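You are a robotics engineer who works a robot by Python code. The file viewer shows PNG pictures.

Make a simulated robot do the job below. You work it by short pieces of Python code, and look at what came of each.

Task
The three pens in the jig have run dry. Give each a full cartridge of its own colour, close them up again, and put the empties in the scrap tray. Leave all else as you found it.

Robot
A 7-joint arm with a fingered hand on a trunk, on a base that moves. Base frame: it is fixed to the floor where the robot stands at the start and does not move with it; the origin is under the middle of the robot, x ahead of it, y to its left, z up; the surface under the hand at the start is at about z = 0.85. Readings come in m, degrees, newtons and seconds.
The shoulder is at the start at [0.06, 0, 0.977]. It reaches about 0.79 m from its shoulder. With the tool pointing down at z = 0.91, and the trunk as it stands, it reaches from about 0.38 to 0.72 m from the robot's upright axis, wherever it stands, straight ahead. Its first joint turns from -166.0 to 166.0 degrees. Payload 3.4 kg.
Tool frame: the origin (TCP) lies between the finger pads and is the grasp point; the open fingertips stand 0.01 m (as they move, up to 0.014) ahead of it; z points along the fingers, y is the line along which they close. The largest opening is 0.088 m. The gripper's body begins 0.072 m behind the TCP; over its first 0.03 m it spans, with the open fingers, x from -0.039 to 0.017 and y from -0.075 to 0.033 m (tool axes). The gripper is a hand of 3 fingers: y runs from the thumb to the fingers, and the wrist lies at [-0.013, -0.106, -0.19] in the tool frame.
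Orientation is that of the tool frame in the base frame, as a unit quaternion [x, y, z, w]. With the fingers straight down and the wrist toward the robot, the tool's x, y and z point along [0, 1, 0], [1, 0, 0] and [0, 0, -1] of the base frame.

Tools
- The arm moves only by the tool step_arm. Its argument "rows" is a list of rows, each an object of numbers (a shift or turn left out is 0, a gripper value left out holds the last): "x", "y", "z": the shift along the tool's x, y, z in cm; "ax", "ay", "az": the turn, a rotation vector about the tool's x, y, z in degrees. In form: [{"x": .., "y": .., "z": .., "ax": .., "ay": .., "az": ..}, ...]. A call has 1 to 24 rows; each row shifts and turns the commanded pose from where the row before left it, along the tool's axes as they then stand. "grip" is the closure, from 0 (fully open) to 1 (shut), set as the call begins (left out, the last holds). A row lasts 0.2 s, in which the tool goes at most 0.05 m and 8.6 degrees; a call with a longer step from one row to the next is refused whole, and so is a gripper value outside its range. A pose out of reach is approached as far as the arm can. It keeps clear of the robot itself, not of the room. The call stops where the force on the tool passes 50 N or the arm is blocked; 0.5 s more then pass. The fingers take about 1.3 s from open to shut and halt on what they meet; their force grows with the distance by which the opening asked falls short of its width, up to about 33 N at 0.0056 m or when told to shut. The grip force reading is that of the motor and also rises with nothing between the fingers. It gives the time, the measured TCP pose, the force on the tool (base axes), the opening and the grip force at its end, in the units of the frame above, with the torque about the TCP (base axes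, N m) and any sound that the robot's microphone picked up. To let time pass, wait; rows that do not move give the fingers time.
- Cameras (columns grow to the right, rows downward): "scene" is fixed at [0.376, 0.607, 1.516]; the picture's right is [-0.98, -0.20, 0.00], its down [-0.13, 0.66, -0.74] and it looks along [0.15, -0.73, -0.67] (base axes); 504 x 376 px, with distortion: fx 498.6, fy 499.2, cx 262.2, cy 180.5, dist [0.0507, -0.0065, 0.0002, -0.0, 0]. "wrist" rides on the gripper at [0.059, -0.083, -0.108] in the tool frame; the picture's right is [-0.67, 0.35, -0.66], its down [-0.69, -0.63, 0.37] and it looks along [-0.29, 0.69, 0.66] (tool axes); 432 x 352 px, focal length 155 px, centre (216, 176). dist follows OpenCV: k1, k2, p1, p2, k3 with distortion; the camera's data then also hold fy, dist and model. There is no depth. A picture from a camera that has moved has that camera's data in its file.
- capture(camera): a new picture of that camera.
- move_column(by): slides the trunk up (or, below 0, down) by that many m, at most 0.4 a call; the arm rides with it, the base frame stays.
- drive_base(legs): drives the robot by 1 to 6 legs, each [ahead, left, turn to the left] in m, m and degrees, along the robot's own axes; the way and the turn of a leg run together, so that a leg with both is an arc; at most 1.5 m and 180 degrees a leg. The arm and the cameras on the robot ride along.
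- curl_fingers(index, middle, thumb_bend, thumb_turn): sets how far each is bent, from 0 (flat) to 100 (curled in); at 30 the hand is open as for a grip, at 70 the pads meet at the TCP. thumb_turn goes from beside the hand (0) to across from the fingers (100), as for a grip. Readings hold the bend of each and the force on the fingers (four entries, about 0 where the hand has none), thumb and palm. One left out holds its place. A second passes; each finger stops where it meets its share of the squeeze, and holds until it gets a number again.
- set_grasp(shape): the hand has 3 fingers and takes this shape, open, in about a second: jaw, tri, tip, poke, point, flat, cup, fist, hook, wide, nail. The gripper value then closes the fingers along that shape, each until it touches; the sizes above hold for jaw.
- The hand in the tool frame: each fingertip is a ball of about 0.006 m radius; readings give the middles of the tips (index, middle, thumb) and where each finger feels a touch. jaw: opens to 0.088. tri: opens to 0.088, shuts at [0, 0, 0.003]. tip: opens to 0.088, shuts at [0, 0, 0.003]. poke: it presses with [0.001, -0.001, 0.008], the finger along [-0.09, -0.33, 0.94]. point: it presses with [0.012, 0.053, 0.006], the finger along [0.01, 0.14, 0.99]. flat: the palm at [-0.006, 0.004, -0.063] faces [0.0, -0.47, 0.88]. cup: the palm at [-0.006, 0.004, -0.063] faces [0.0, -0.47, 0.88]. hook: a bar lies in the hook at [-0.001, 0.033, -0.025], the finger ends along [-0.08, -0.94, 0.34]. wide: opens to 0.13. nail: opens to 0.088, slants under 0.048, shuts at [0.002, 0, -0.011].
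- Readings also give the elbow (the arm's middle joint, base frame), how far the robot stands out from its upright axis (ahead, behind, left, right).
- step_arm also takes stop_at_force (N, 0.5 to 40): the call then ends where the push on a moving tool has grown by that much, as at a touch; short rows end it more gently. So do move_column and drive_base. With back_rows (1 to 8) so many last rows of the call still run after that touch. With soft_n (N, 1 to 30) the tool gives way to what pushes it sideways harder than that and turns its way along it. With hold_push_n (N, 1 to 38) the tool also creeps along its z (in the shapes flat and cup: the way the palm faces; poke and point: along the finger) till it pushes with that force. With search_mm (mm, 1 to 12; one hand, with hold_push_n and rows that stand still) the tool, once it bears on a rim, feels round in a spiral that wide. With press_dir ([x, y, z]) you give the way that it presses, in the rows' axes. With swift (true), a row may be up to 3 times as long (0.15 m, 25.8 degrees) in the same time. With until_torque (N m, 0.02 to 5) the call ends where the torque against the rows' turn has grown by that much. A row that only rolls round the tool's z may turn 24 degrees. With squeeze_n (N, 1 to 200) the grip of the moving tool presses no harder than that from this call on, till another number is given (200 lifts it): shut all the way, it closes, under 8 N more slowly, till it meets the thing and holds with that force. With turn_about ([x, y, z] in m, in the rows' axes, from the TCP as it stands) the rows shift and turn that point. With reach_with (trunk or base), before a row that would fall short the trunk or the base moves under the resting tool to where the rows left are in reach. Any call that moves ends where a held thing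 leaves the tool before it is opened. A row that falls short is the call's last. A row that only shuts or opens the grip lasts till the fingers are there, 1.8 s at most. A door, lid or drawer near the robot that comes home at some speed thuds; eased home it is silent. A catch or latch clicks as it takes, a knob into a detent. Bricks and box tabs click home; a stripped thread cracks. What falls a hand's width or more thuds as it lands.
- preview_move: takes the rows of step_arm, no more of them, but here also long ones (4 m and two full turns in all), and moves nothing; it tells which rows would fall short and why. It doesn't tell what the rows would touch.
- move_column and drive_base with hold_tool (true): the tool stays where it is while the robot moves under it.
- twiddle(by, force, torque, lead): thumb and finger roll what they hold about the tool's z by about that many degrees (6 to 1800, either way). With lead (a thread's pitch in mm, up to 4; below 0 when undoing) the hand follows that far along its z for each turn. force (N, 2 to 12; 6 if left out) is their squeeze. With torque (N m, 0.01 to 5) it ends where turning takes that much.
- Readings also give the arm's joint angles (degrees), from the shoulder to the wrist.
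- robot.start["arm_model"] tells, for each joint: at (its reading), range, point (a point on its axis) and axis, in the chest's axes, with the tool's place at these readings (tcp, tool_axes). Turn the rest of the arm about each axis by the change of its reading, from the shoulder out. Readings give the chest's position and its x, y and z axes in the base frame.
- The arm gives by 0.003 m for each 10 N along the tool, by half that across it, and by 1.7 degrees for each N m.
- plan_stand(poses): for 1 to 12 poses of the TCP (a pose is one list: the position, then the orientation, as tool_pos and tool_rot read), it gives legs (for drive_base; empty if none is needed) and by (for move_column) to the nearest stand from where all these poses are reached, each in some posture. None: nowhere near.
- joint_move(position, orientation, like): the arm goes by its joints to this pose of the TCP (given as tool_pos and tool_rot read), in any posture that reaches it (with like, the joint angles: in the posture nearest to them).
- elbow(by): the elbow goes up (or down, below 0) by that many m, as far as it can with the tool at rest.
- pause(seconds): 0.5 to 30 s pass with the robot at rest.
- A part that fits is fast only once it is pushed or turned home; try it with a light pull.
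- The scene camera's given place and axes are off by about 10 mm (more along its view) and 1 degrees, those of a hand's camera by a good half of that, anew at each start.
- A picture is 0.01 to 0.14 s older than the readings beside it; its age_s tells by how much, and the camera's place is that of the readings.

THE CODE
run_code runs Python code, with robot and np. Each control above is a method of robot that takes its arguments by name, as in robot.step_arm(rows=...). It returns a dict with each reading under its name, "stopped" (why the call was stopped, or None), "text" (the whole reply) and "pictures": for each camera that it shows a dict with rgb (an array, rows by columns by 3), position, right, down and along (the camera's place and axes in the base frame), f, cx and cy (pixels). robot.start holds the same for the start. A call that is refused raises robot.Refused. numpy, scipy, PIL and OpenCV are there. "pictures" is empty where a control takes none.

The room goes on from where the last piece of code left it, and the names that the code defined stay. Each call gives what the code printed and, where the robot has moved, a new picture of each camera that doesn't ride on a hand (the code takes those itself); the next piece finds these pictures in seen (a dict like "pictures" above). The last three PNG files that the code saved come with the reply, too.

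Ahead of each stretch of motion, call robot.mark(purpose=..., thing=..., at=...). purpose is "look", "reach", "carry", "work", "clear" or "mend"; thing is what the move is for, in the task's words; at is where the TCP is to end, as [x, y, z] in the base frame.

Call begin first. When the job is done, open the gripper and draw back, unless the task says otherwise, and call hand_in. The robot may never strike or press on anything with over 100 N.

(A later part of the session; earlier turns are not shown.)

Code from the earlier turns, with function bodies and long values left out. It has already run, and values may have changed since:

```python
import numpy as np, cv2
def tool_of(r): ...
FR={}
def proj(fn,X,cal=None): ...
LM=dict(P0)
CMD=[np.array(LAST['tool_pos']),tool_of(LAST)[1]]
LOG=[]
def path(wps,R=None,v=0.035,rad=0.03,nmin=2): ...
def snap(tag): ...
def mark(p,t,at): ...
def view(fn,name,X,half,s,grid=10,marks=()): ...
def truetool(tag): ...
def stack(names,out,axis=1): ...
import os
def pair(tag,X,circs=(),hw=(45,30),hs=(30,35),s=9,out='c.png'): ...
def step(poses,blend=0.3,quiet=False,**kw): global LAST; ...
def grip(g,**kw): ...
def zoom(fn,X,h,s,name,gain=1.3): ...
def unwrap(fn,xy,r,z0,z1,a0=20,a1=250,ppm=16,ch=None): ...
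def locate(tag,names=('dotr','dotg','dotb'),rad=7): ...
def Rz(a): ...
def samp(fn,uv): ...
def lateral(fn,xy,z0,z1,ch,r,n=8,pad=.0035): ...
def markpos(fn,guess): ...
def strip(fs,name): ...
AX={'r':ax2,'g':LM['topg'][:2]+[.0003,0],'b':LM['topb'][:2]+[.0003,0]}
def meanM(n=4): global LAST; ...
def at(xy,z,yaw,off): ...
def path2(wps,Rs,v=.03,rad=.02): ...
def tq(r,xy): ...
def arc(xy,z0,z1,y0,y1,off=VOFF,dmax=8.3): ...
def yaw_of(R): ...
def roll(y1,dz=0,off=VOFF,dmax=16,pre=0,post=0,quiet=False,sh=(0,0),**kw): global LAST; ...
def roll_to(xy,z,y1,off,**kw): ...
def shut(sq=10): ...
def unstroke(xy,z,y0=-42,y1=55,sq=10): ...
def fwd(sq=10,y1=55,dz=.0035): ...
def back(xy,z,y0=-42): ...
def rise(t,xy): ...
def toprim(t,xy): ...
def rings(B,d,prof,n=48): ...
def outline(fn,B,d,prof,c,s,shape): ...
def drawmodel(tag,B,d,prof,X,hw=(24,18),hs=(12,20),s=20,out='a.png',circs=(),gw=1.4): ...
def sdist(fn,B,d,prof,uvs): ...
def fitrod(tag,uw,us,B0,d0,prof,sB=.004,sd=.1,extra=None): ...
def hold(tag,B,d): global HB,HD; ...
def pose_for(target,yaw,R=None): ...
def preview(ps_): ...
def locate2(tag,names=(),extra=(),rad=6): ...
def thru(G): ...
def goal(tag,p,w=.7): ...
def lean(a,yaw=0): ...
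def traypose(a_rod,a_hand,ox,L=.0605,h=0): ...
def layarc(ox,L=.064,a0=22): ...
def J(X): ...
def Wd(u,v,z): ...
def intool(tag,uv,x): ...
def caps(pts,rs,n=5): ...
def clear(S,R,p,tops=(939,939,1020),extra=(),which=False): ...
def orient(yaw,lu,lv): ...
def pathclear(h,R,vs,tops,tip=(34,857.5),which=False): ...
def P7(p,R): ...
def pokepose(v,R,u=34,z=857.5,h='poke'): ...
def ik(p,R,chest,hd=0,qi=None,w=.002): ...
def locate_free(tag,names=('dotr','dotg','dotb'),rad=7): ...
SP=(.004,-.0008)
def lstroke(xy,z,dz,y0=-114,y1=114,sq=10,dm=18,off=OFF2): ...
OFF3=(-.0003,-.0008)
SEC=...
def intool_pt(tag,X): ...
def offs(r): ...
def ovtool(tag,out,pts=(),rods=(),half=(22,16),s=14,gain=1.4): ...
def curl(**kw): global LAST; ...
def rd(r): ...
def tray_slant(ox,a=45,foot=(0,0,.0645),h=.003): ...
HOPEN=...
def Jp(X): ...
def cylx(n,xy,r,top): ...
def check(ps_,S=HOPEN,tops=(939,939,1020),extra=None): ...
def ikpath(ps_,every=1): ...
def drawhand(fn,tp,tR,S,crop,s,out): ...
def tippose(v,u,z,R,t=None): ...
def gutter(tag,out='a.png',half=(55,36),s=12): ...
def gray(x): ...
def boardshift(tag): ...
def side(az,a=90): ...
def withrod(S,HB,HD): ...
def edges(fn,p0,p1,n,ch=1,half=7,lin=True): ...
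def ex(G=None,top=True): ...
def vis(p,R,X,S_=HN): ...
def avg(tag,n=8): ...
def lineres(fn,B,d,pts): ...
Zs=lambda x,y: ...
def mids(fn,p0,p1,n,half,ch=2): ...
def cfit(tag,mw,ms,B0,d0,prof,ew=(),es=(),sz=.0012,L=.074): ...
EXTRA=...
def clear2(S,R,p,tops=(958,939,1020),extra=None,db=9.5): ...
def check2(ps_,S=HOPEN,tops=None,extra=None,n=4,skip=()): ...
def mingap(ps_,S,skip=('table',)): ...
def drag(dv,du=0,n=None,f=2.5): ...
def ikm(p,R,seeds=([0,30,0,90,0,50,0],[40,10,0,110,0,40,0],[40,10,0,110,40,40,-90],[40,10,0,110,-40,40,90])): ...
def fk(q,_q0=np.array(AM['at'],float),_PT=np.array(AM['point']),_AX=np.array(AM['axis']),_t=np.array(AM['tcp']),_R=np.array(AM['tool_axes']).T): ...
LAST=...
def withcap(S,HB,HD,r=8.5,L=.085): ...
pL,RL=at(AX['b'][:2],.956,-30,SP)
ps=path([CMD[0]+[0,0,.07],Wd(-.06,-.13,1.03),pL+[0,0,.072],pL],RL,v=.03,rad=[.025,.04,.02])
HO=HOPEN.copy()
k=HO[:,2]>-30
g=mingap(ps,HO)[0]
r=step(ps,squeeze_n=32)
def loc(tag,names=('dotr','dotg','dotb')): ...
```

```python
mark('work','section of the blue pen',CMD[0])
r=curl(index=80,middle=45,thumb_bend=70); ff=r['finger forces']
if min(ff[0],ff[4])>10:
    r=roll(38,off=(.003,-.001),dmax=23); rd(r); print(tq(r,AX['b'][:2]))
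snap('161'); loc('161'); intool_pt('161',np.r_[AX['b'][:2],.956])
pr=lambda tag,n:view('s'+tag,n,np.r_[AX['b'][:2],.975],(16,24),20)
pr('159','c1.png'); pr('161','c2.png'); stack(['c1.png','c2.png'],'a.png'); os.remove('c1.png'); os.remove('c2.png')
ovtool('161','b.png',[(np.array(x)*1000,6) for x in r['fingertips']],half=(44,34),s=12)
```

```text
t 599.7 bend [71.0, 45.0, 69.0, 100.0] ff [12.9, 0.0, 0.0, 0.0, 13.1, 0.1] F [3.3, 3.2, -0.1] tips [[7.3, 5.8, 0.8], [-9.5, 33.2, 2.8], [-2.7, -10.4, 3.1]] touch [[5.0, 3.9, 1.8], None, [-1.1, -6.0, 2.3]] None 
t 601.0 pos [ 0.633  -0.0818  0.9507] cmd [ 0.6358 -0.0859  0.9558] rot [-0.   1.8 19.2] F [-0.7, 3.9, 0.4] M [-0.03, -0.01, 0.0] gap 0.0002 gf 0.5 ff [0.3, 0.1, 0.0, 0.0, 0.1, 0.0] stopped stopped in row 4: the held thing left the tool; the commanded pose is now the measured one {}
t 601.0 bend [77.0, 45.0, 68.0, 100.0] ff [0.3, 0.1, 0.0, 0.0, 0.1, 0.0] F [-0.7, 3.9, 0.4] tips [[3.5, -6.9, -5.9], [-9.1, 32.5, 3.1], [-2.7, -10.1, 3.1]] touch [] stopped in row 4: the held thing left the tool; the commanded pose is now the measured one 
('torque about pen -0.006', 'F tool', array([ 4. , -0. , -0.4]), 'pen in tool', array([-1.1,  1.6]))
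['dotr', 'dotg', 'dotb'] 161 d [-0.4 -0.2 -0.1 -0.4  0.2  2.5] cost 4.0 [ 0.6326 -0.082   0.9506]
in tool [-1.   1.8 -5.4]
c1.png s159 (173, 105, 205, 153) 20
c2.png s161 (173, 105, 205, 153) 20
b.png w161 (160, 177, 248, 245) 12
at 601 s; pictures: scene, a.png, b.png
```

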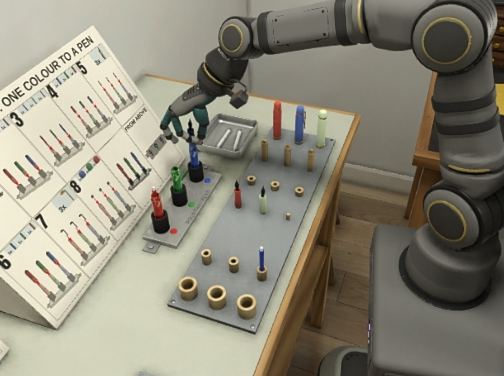

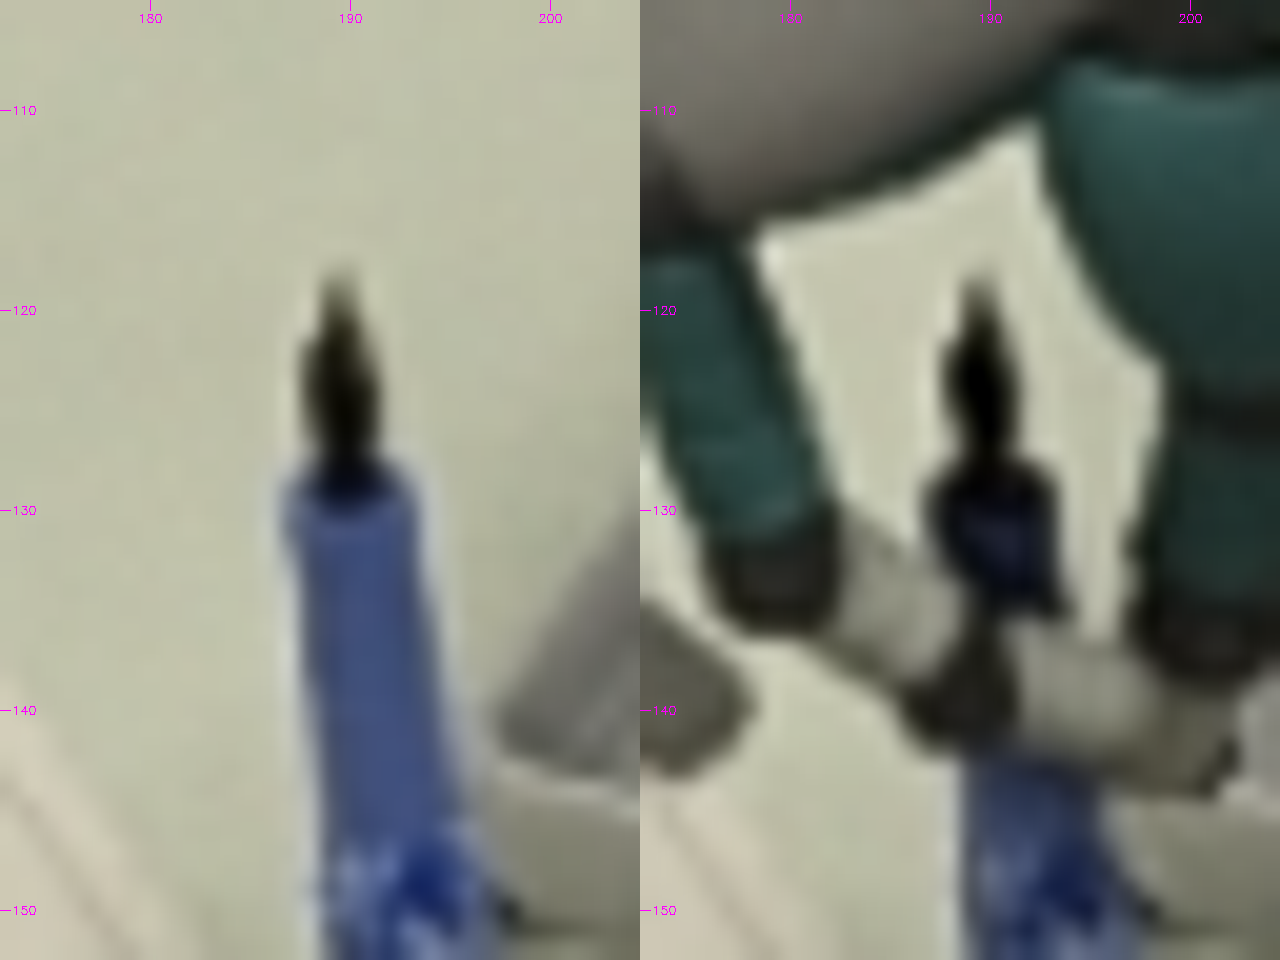

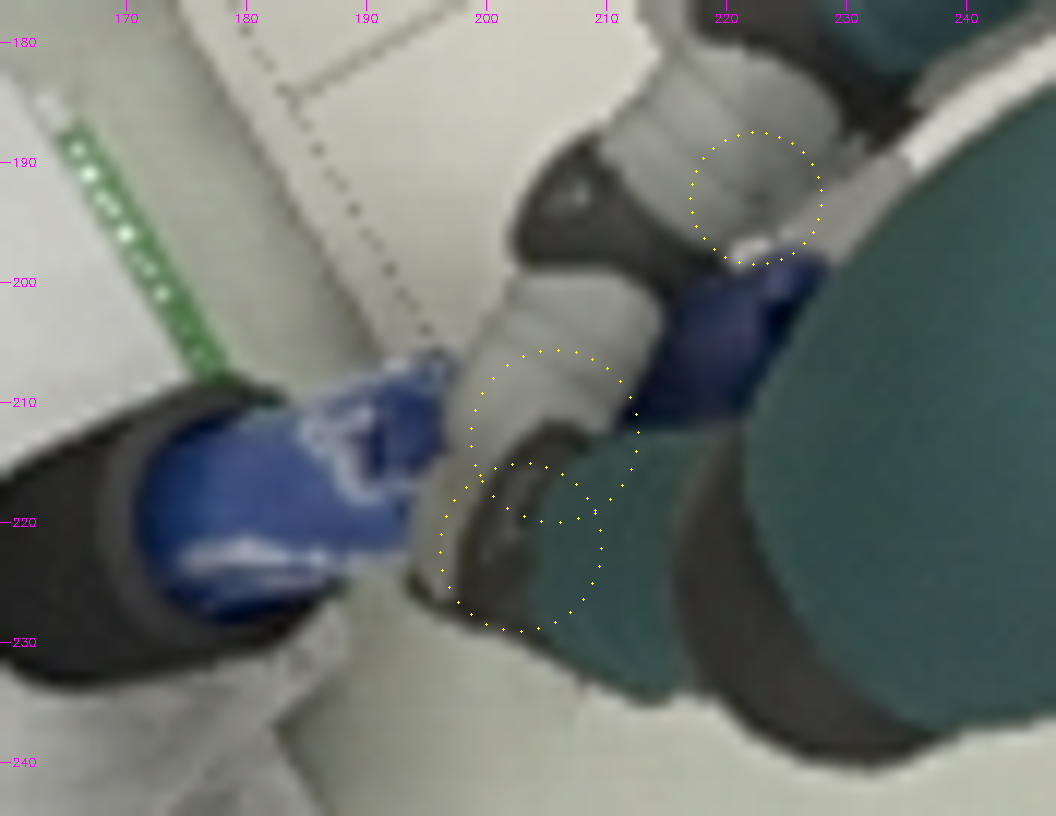

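```python
mark('mend','section of the blue pen',at(AX['b'][:2],.956,-30,SP)[0])
r=grip(.68); rd(r)
SP2_=(.0048,-.0012)
r=roll_to(AX['b'][:2],.9565,-35,SP2_,dmax=16); rd(r)
snap('162'); loc('162'); intool_pt('162',np.r_[AX['b'][:2],.956])
avg('162',6); pr('159','c1.png'); pr('162','c2.png'); stack(['c1.png','c2.png'],'a.png'); os.remove('c1.png'); os.remove('c2.png')
ovtool('160','c1.png',half=(26,22),s=14,gain=2.2); ovtool('162','c2.png',half=(26,22),s=14,gain=2.2); stack(['c1.png','c2.png'],'b.png'); os.remove('c1.png'); os.remove('c2.png')
```

```text
t 602.3 pos [ 0.6324 -0.0816  0.9524] cmd [ 0.6358 -0.0859  0.9558] rot [-0.   1.6 18. ] F [-0.2, -0.1, 0.3] M [-0.02, -0.01, 0.01] gap 0.0306 gf 0.0 ff [0.0, 0.0, 0.0, 0.0, 0.0, 0.0] stopped None {}
t 602.3 bend [57.0, 57.0, 55.0, 100.0] ff [0.0, 0.0, 0.0, 0.0, 0.0, 0.0] F [-0.2, -0.1, 0.3] tips [[5.3, 21.1, 4.0], [-9.0, 20.8, 3.0], [-0.3, -21.0, 2.8]] touch [] None 
t 604.5 pos [ 0.6279 -0.0825  0.9518] cmd [ 0.6305 -0.0851  0.9546] rot [ -0.5   1.4 -36.2] F [-0.4, 0.4, -0.6] M [-0.02, 0.02, -0.02] gap 0.0303 gf 0.1 ff [0.0, 0.0, 0.1, 0.0, 0.0, 0.1] stopped None {}
t 604.5 bend [57.0, 57.0, 55.0, 100.0] ff [0.0, 0.0, 0.1, 0.0, 0.0, 0.1] F [-0.4, 0.4, -0.6] tips [[5.3, 21.1, 4.0], [-9.0, 20.8, 3.0], [-0.3, -21.0, 2.8]] touch [] None 
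['dotg', 'dotb'] 162 d [-1.   0.8  0.   0.1  0.2 -0.2] cost 1.1 [ 0.6269 -0.0817  0.9518]
in tool [ 4.9  6.  -4.4]
c1.png s159 (173, 105, 205, 153) 20
c2.png s162 (173, 105, 205, 153) 20
c1.png w160 (177, 187, 229, 231) 14
c2.png w162 (177, 189, 229, 233) 14
at 604 s; pictures: scene, a.png, b.png
```

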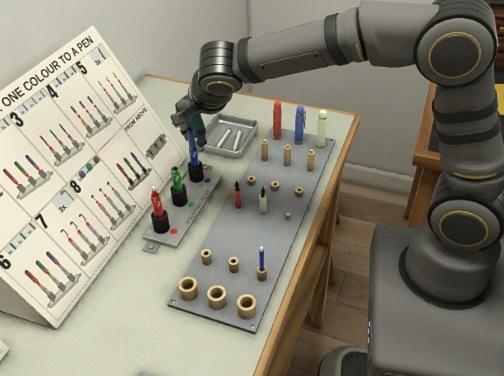

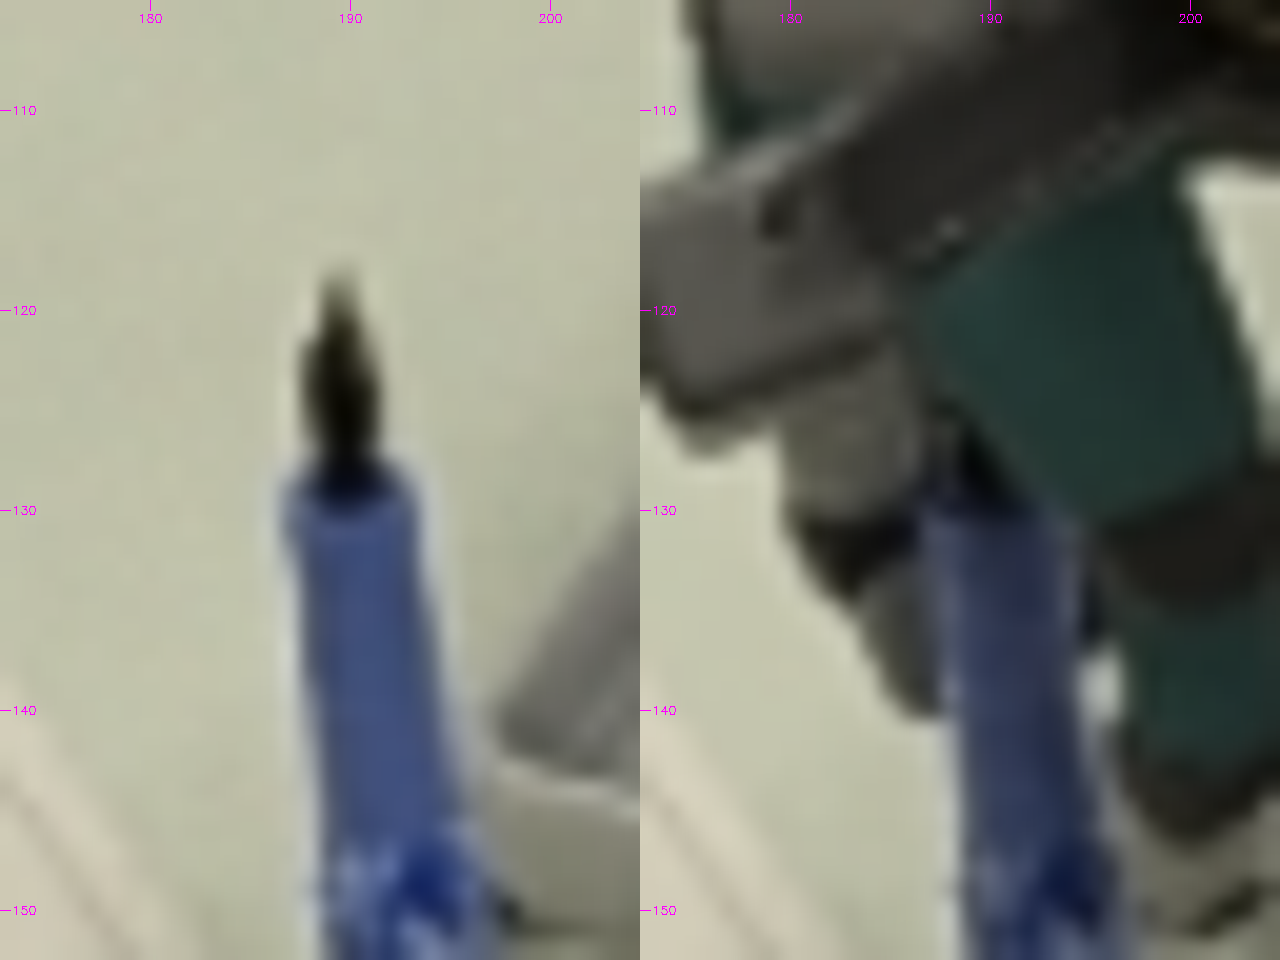

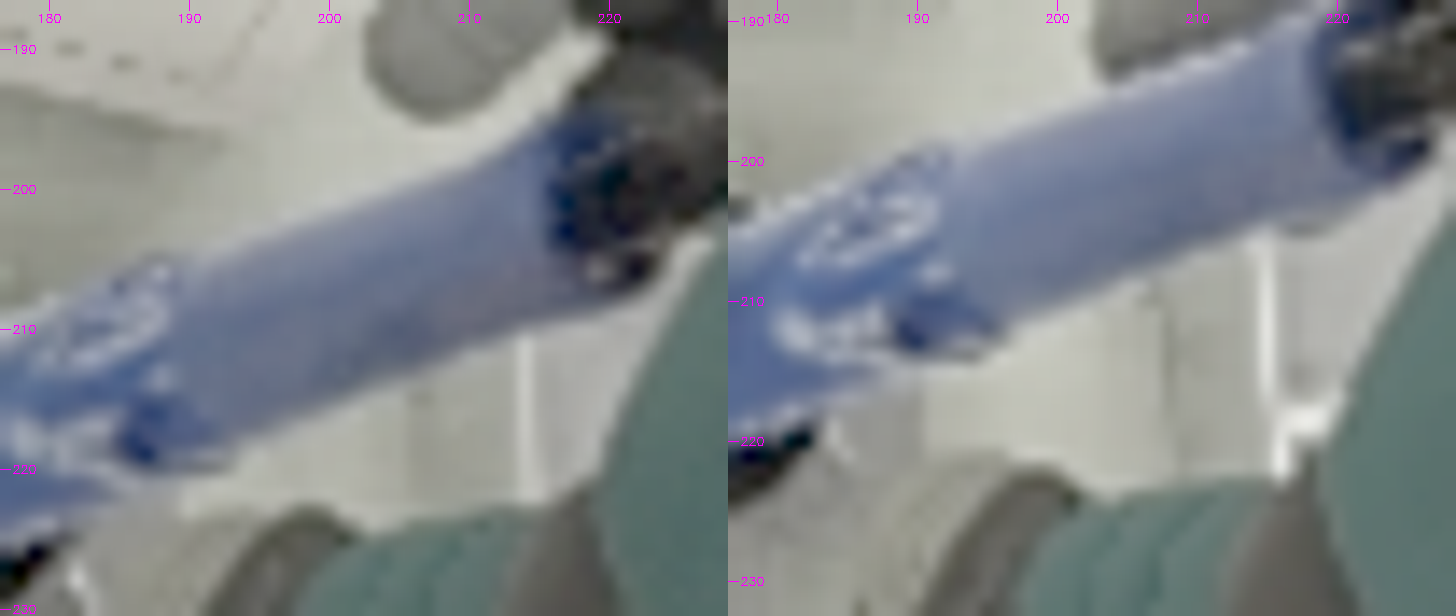

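```python
tp,tR=truetool('162'); CMD[0],CMD[1]=tp.copy(),tR.copy()
p,R=at(AX['b'][:2],.9565,-35,(.0045,-.0015))
r=step(path([p],R,v=.005),blend=0)
snap('163'); loc('163'); e=intool_pt('163',np.r_[AX['b'][:2],.956])
ovtool('160','c1.png',half=(26,22),s=14,gain=2.2); ovtool('163','c2.png',half=(26,22),s=14,gain=2.2); stack(['c1.png','c2.png'],'b.png'); os.remove('c1.png'); os.remove('c2.png')
```

```text
t 605.4 pos [ 0.6334 -0.0875  0.9566] cmd [ 0.6327 -0.0868  0.9565] rot [ -0.    0.4 -35.1] F [-1.0, 0.0, 0.7] M [-0.05, 0.02, -0.02] gap 0.0303 gf 0.1 ff [0.0, 0.0, 0.0, 0.0, 0.0, 0.1] stopped None {}
['dotg', 'dotb'] 163 d [-1.3 -0.5 -0.1 -0.1  0.2  0.1] cost 0.9 [ 0.6321 -0.088   0.9565]
in tool [ 5.7 -1.9  0.5]
c1.png w160 (177, 187, 229, 231) 14
c2.png w163 (178, 189, 230, 233) 14
at 605 s; pictures: scene, b.png
```

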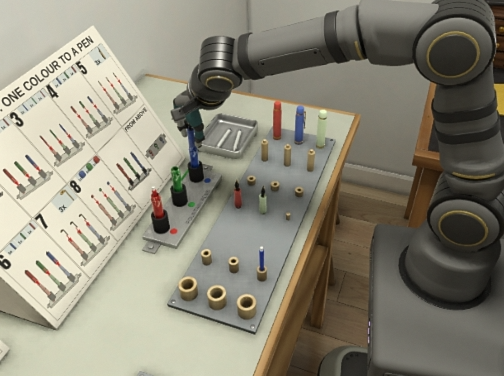

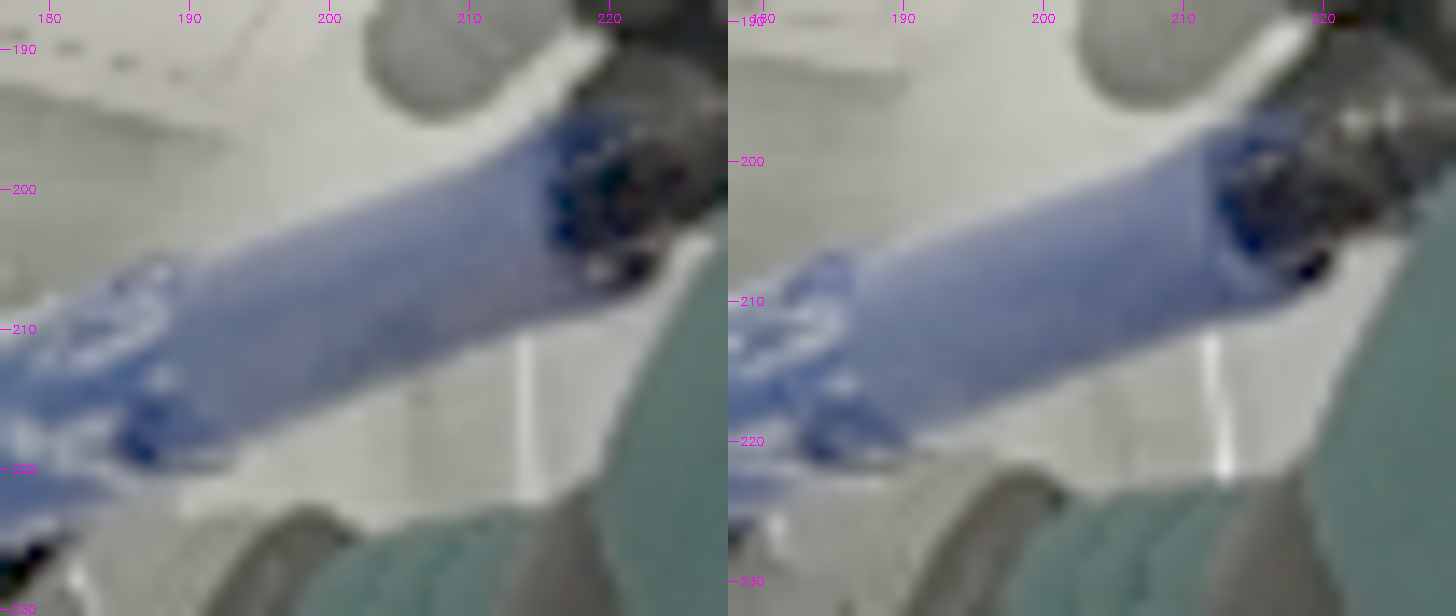

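```python
r=step([(CMD[0]+CMD[1]@np.array([.0013,0,0]),CMD[1])],blend=0)
snap('164'); loc('164'); e=intool_pt('164',np.r_[AX['b'][:2],.956])
if .0036<e[0]<.0052:
    mark('work','section of the blue pen',CMD[0])
    r=curl(index=80,middle=45,thumb_bend=70); ff=r['finger forces']
    if min(ff[0],ff[4])>9:
        r=roll(35,off=(.0035,-.001),dmax=23); rd(r); print(tq(r,AX['b'][:2]))
    snap('165'); loc('165'); intool_pt('165',np.r_[AX['b'][:2],.956])
    pr('159','c1.png'); pr('165','c2.png'); stack(['c1.png','c2.png'],'a.png'); os.remove('c1.png'); os.remove('c2.png')
```

```text
t 606.0 pos [ 0.6351 -0.0864  0.9565] cmd [ 0.6336 -0.0859  0.9565] rot [ -0.    0.4 -35.1] F [-0.5, 0.5, 0.5] M [-0.01, -0.01, -0.02] gap 0.0303 gf 0.0 ff [0.0, 0.0, 0.0, 0.0, 0.0, 0.0] stopped None {}
['dotg', 'dotb'] 164 d [-1.1  0.1  0.4  0.   0.2 -0.1] cost 1.0 [ 0.634  -0.0863  0.9569]
in tool [ 3.2 -2.   0.9]
at 606 s; pictures: scene
```

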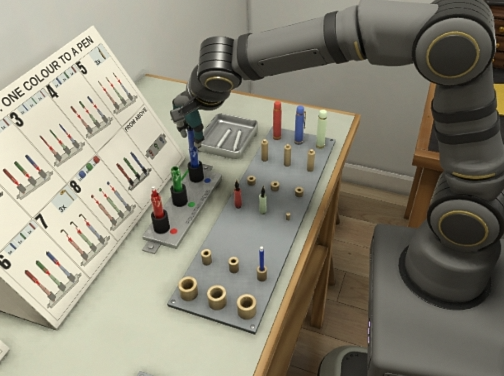

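```python
r=step([(CMD[0]+CMD[1]@np.array([-.0006,0,0]),CMD[1])],blend=0)
snap('164'); loc('164'); e=intool_pt('164',np.r_[AX['b'][:2],.956])
if .0035<e[0]<.0053:
    mark('work','section of the blue pen',CMD[0])
    r=curl(index=80,middle=45,thumb_bend=70); ff=r['finger forces']
    if min(ff[0],ff[4])>9:
        r=roll(35,off=(.0035,-.001),dmax=23); rd(r); print(tq(r,AX['b'][:2]))
    snap('165'); loc('165'); intool_pt('165',np.r_[AX['b'][:2],.956])
    pr('159','c1.png'); pr('165','c2.png'); stack(['c1.png','c2.png'],'a.png'); os.remove('c1.png'); os.remove('c2.png')
```

```text
t 606.4 pos [ 0.6351 -0.0864  0.9565] cmd [ 0.6332 -0.0863  0.9565] rot [ -0.    0.4 -35.1] F [0.5, -0.6, 0.3] M [0.04, 0.0, -0.01] gap 0.0303 gf 0.1 ff [0.0, 0.0, 0.1, 0.0, 0.0, 0.1] stopped None {}
['dotg', 'dotb'] 164 d [-1.1  0.3  0.4  0.1  0.2  0. ] cost 1.0 [ 0.634  -0.0861  0.9569]
in tool [ 3.  -2.   0.9]
at 606 s; pictures: scene
```

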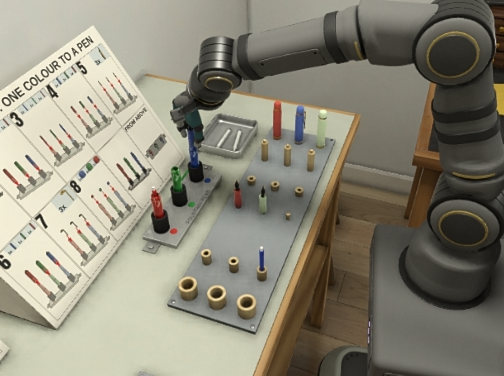

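```python
r=step([(CMD[0]+CMD[1]@np.array([-.0005,0,0]),CMD[1])],blend=0)
snap('164'); loc('164'); e=intool_pt('164',np.r_[AX['b'][:2],.956])
if .0028<e[0]<.0054:
    mark('work','section of the blue pen',CMD[0])
    r=curl(index=80,middle=45,thumb_bend=70); ff=r['finger forces']
    if min(ff[0],ff[4])>9:
        r=roll(35,off=(.0035,-.001),dmax=23); rd(r); print(tq(r,AX['b'][:2]))
    snap('165'); loc('165'); intool_pt('165',np.r_[AX['b'][:2],.956])
    pr('159','c1.png'); pr('165','c2.png'); stack(['c1.png','c2.png'],'a.png'); os.remove('c1.png'); os.remove('c2.png')
```

```text
t 606.9 pos [ 0.6357 -0.0871  0.9559] cmd [ 0.6328 -0.0867  0.9565] rot [ -0.    0.4 -35.1] F [-0.3, -0.1, 0.2] M [-0.04, -0.01, 0.0] gap 0.0303 gf 0.1 ff [0.0, 0.0, 0.0, 0.0, 0.0, 0.0] stopped None {}
['dotg', 'dotb'] 164 d [-0.7  0.3  0.   0.1  0.2 -0.2] cost 0.6 [ 0.635  -0.0868  0.9559]
in tool [ 2.8 -3.1 -0.1]
t 608.3 bend [71.0, 45.0, 71.0, 100.0] ff [15.3, 0.1, 0.1, 0.1, 18.2, 0.1] F [0.3, 5.1, 1.6] tips [[5.7, 6.4, -0.6], [-9.8, 33.3, 3.4], [-2.8, -9.6, 4.2]] touch [[4.8, 3.9, 0.9], None, [-1.8, -6.1, 3.9]] None 
t 609.9 pos [ 0.6358 -0.0807  0.9568] cmd [ 0.637  -0.0862  0.9565] rot [ 0.   0.5 35.4] F [-9.3, 10.5, 1.2] M [0.03, 0.16, -0.07] gap 0.0 gf 14.4 ff [11.3, 0.1, 0.0, 0.0, 17.6, 0.0] stopped None {}
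t 609.9 bend [73.0, 45.0, 70.0, 100.0] ff [11.3, 0.1, 0.0, 0.0, 17.6, 0.0] F [-9.3, 10.5, 1.2] tips [[6.4, 2.6, -1.3], [-9.7, 33.5, 3.0], [4.4, -4.7, 2.7]] touch [[2.1, 1.4, 1.2], None, [1.9, -7.8, 7.8]] None 
('torque about pen -0.042', 'F tool', array([13.5, -3.8, -1.1]), 'pen in tool', array([-1.2, -1.8]))
['dotr', 'dotg', 'dotb'] 165 d [ 1.4  0.5  0.4  0.2 -0.2 -0.2] cost 1.2 [ 0.6372 -0.0802  0.9572]
in tool [-1.  -3.3  1.2]
c1.png s159 (173, 105, 205, 153) 20
c2.png s165 (173, 105, 205, 153) 20
at 610 s; pictures: scene, a.png
```

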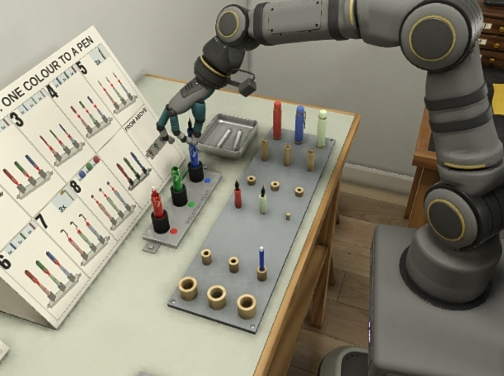

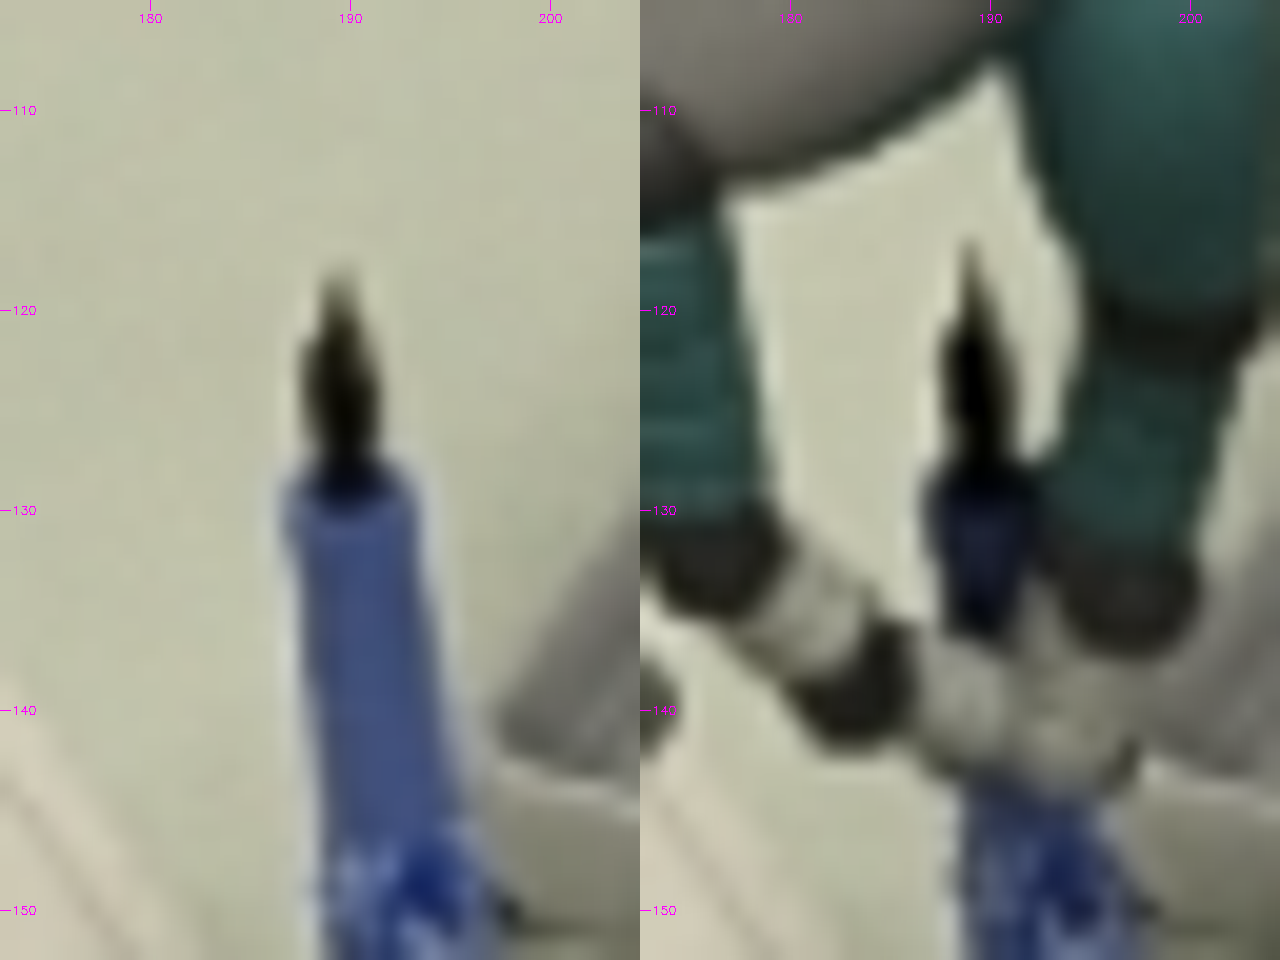

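```python
r=grip(.68,squeeze_n=10); rd(r)
snap('166'); loc('166'); intool_pt('166',np.r_[AX['b'][:2],.956]); avg('166',6)
for i,tg in enumerate(('159','161','166')): view('s'+tg,'c%d.png'%i,np.r_[AX['b'][:2],.975],(10,20),22)
stack(['c0.png','c1.png','c2.png'],'a.png'); [os.remove('c%d.png'%i) for i in range(3)]
```

```text
t 610.7 pos [ 0.6376 -0.0839  0.9578] cmd [ 0.637  -0.0862  0.9565] rot [ 0.   0.  35.1] F [-2.7, 3.2, -0.1] M [0.02, 0.01, -0.01] gap 0.0198 gf 0.0 ff [0.7, 0.0, 0.1, 0.0, 2.8, 0.0] stopped None {}
t 610.7 bend [71.0, 43.0, 72.0, 96.0] ff [0.7, 0.0, 0.1, 0.0, 2.8, 0.0] F [-2.7, 3.2, -0.1] tips [[6.5, 7.2, 0.2], [-10.5, 35.9, 2.6], [8.0, -9.3, 3.3]] touch [[5.2, 2.1, 0.1], None, [6.8, -7.4, 3.4]] None 
['dotr', 'dotg', 'dotb'] 166 d [ 0.6  0.8 -0.2 -0.  -0.1  0.2] cost 0.8 [ 0.6382 -0.0831  0.9576]
in tool [ 2.  -2.9  1.6]
c0.png s159 (179, 109, 199, 149) 22
c1.png s161 (179, 109, 199, 149) 22
c2.png s166 (179, 109, 199, 149) 22
at 611 s; pictures: scene, a.png
```

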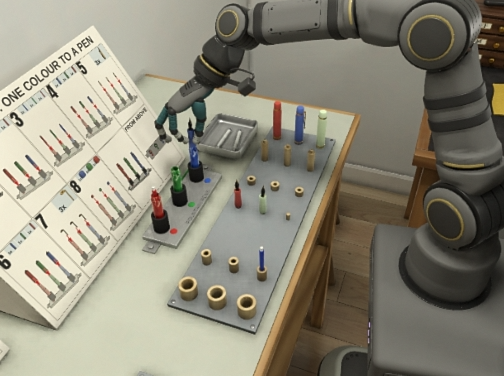

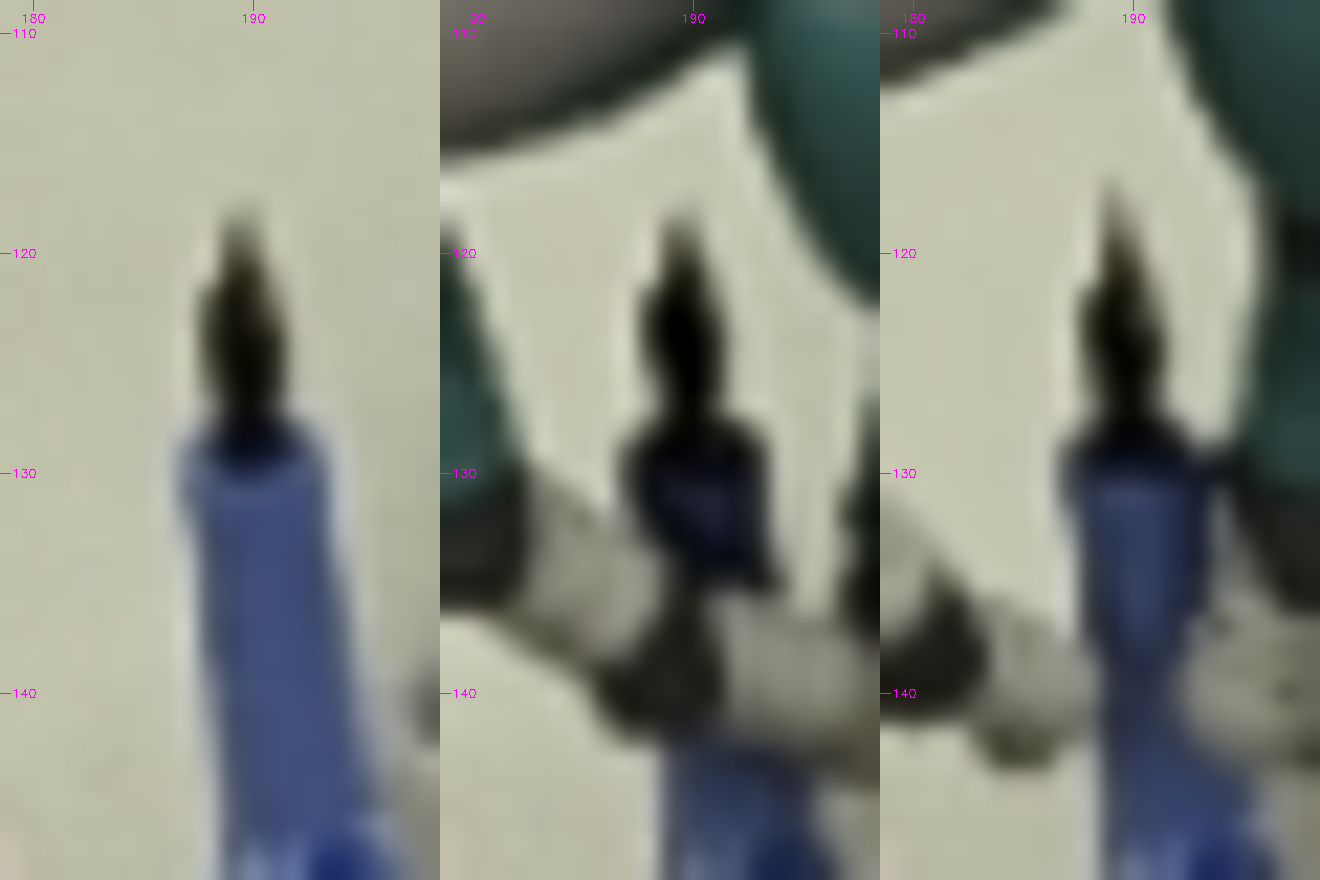

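```python
ch=np.array(LAST['chest position']); print(ch)
q=np.array(LAST['joint angles'],float)
for y in (60,80,100,107,114,120):
    p,R=at(AX['b'][:2],.958,y,OFF3); q,e=ik(p,R,ch,qi=q,w=.01); print(y,np.round(q),round(e,1),round(np.linalg.norm(p+R@[-.013,-.106,-.19]-ch-[.0605,0,0]),3))
q=np.array(LAST['joint angles'],float)
for y in (0,-30,-60,-90,-114,-122):
    p,R=at(AX['b'][:2],.958,y,OFF3); q,e=ik(p,R,ch,qi=q,w=.01); print(y,np.round(q),round(e,1),round(np.linalg.norm(p+R@[-.013,-.106,-.19]-ch-[.0605,0,0]),3))
for i in (183,184,185,186,187,188): print(LOG[i]['joint angles'],LOG[i]['chest position'][2],round(yaw_of(tool_of(LOG[i])[1])))
```

```text
[0.1102 0.031  0.9743]
60 [ 34.  26.  10.  79.  34.  69. -86.] 0.0 0.487
80 [  29.   36.    4.   64.   35.   86. -100.] 0.0 0.521
100 [  25.   47.    2.   46.   33.  102. -112.] 0.0 0.553
107 [  24.   52.    1.   38.   32.  109. -115.] 0.0 0.564
114 [  27.   59.   15.   26.   20.  115. -115.] 0.2 0.573
120 [  31.   60.   36.   27.    2.  115. -116.] 4.5 0.58
0 [ 23.   8.   7. 103.   6.  32. -12.] 0.0 0.413
-30 [  8.   9.  -0. 101. -29.  40.  48.] 0.0 0.417
-60 [  1.  17.  -1.  91. -39.  61.  83.] 0.0 0.45
-90 [ -0.  30.  -2.  73. -36.  84. 104.] 0.0 0.5
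-114 [  1.  42.  -1.  54. -31. 103. 119.] 0.0 0.54
-122 [  3.  47.  -1.  46. -30. 110. 124.] 0.0 0.553
[-22.1, 51.5, -39.9, 46.1, -3.7, 106.4, 112.6] 0.9756 -114
[-22.0, 51.8, -39.9, 45.5, -3.6, 106.7, 112.6] 0.9756 -114
[15.5, 51.5, -0.5, 38.0, 33.8, 108.3, -114.9] 0.9766 114
[-22.7, 52.5, -42.4, 45.4, -1.6, 106.7, 111.9] 0.9783 -114
[-22.7, 52.5, -42.4, 45.3, -1.6, 106.8, 111.7] 0.9782 -114
[14.8, 51.1, -2.0, 38.7, 34.5, 108.4, -115.1] 0.9783 114
at 611 s; pictures: none, as the robot has not moved
```

```python
XB=AX['b'][:2]
def lstroke(xy,z,dz,y0=-114,y1=114,sq=9,dm=20,off=OFF3,pre=1,what='section'):
    r=roll_to(xy,z,y0,off,grip=.72,pre=pre,quiet=True,dmax=23.5,squeeze_n=sq); t=(r['clock'],r['wrist_force'],r['finger_gap'],r['stopped'],'reach' in r['text'],tq(r,xy)[4].tolist())
    r=grip(1.0,quiet=True); print('open',t,'shut',r['clock'],r['wrist_force'],[r['finger forces'][k] for k in(0,1,4)],r['finger_gap'])
    r=roll(y1,dz=dz,dmax=dm,off=off,quiet=True); print('   ',r['clock'],r['tool_pos'],round(yaw_of(tool_of(r)[1])),r['wrist_force'],[r['finger forces'][k] for k in(0,1,4)],np.round(np.array(r['fingertips'])*1000).astype(int).tolist(),tq(r,xy)[0],r['stopped'],'reach' in r['text'],r.get('heard',''))
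    if r['stopped'] and 'measured' in r['stopped']: CMD[0],CMD[1]=tool_of(r)
    return r
mark('work','section of the blue pen',np.r_[XB,.957])
r=lstroke(XB,.957,.0005,y0=-119,y1=104,pre=4)
snap('167'); loc('167'); intool_pt('167',np.r_[XB,.956]); view('s167','a.png',np.r_[XB,.965],(24,30),16)
```

```text
open (614.9, [0.6, -0.9, -0.1], 0.0259, None, False, [-1.9, 0.7]) shut 616.6 [-1.0, 0.1, -0.2] [3.7, 4.0, 5.4] 0.0062
    619.8 [0.6344, -0.0793, 0.9579] 104 [-6.6, 8.2, 0.9] [0.0, 1.6, 16.6] [[4, 5, 3], [-9, 2, 2], [10, 5, -2]] torque about pen -0.021 None False 
['dotr', 'dotg', 'dotb'] 167 d [ 1.2  0.8  0.1  0.1 -0.2 -0.5] cost 1.6 [ 0.6356 -0.0785  0.958 ]
in tool [ 1.2 -3.9  2. ]
a.png s167 (166, 103, 214, 163) 16
at 620 s; pictures: scene, a.png
```

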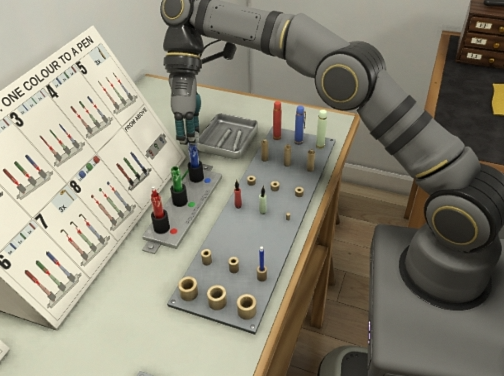

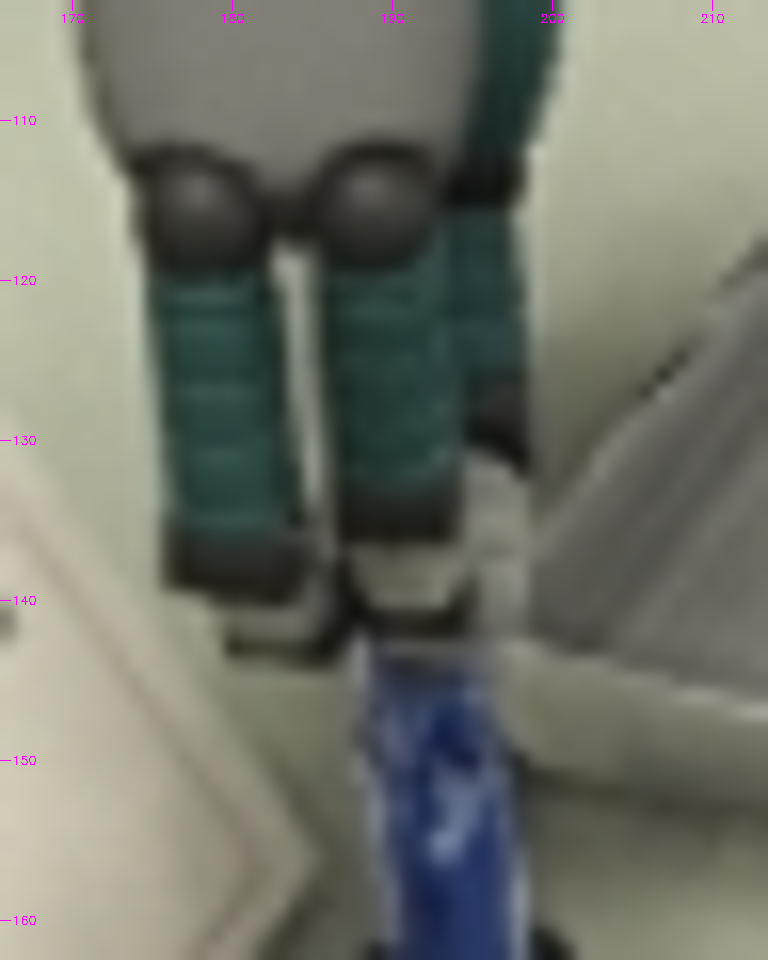

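```python
mark('mend','section of the blue pen',np.r_[XB,.9565])
r=step([(CMD[0],CMD[1])]*4,grip=.66,blend=0); rd(r)
r=roll_to(XB,.9565,-10,(.0042,-.0012),dmax=23,squeeze_n=32); rd(r)
snap('168'); loc('168'); intool_pt('168',np.r_[XB,.956]); avg('168',6)
for i,tg in enumerate(('159','166','168')): view('s'+tg,'c%d.png'%i,np.r_[XB,.965],(10,26),18)
stack(['c0.png','c1.png','c2.png'],'a.png'); [os.remove('c%d.png'%i) for i in range(3)]
ovtool('168','b.png',half=(40,30),s=14,gain=2.0)
```

```text
t 622.5 pos [ 0.6347 -0.0799  0.9575] cmd [ 0.6353 -0.0817  0.957 ] rot [ -0.3   0.1 104.2] F [-0.5, 0.6, -0.2] M [0.0, -0.04, 0.01] gap 0.03 gf 0.0 ff [0.0, 0.0, 0.0, 0.0, 0.0, 0.0] stopped None {}
t 622.5 bend [56.0, 56.0, 56.0, 100.0] ff [0.0, 0.0, 0.0, 0.0, 0.0, 0.0] F [-0.5, 0.6, -0.2] tips [[4.3, 21.2, 3.1], [-9.2, 21.1, 3.3], [-0.3, -22.4, 3.2]] touch [] None 
t 624.2 pos [ 0.6353 -0.0876  0.9568] cmd [ 0.6348 -0.0872  0.9566] rot [ -0.1   0.1 -10. ] F [-0.5, -0.8, -0.6] M [-0.01, -0.03, -0.01] gap 0.03 gf 0.1 ff [0.1, 0.0, 0.0, 0.0, 0.1, 0.0] stopped None {}
t 624.2 bend [56.0, 56.0, 57.0, 100.0] ff [0.1, 0.0, 0.0, 0.0, 0.1, 0.0] F [-0.5, -0.8, -0.6] tips [[4.3, 21.2, 3.1], [-9.2, 21.1, 3.3], [-0.3, -22.4, 3.2]] touch [] None 
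['dotg', 'dotb'] 168 d [-0.5  0.4  0.1  0.1  0.1  0.1] cost 0.3 [ 0.6348 -0.0872  0.9569]
in tool [ 4.4 -1.6  0.9]
c0.png s159 (180, 107, 200, 159) 18
c1.png s166 (180, 107, 200, 159) 18
c2.png s168 (180, 107, 200, 159) 18
b.png w168 (163, 180, 243, 240) 14
at 624 s; pictures: scene, a.png, b.png
```

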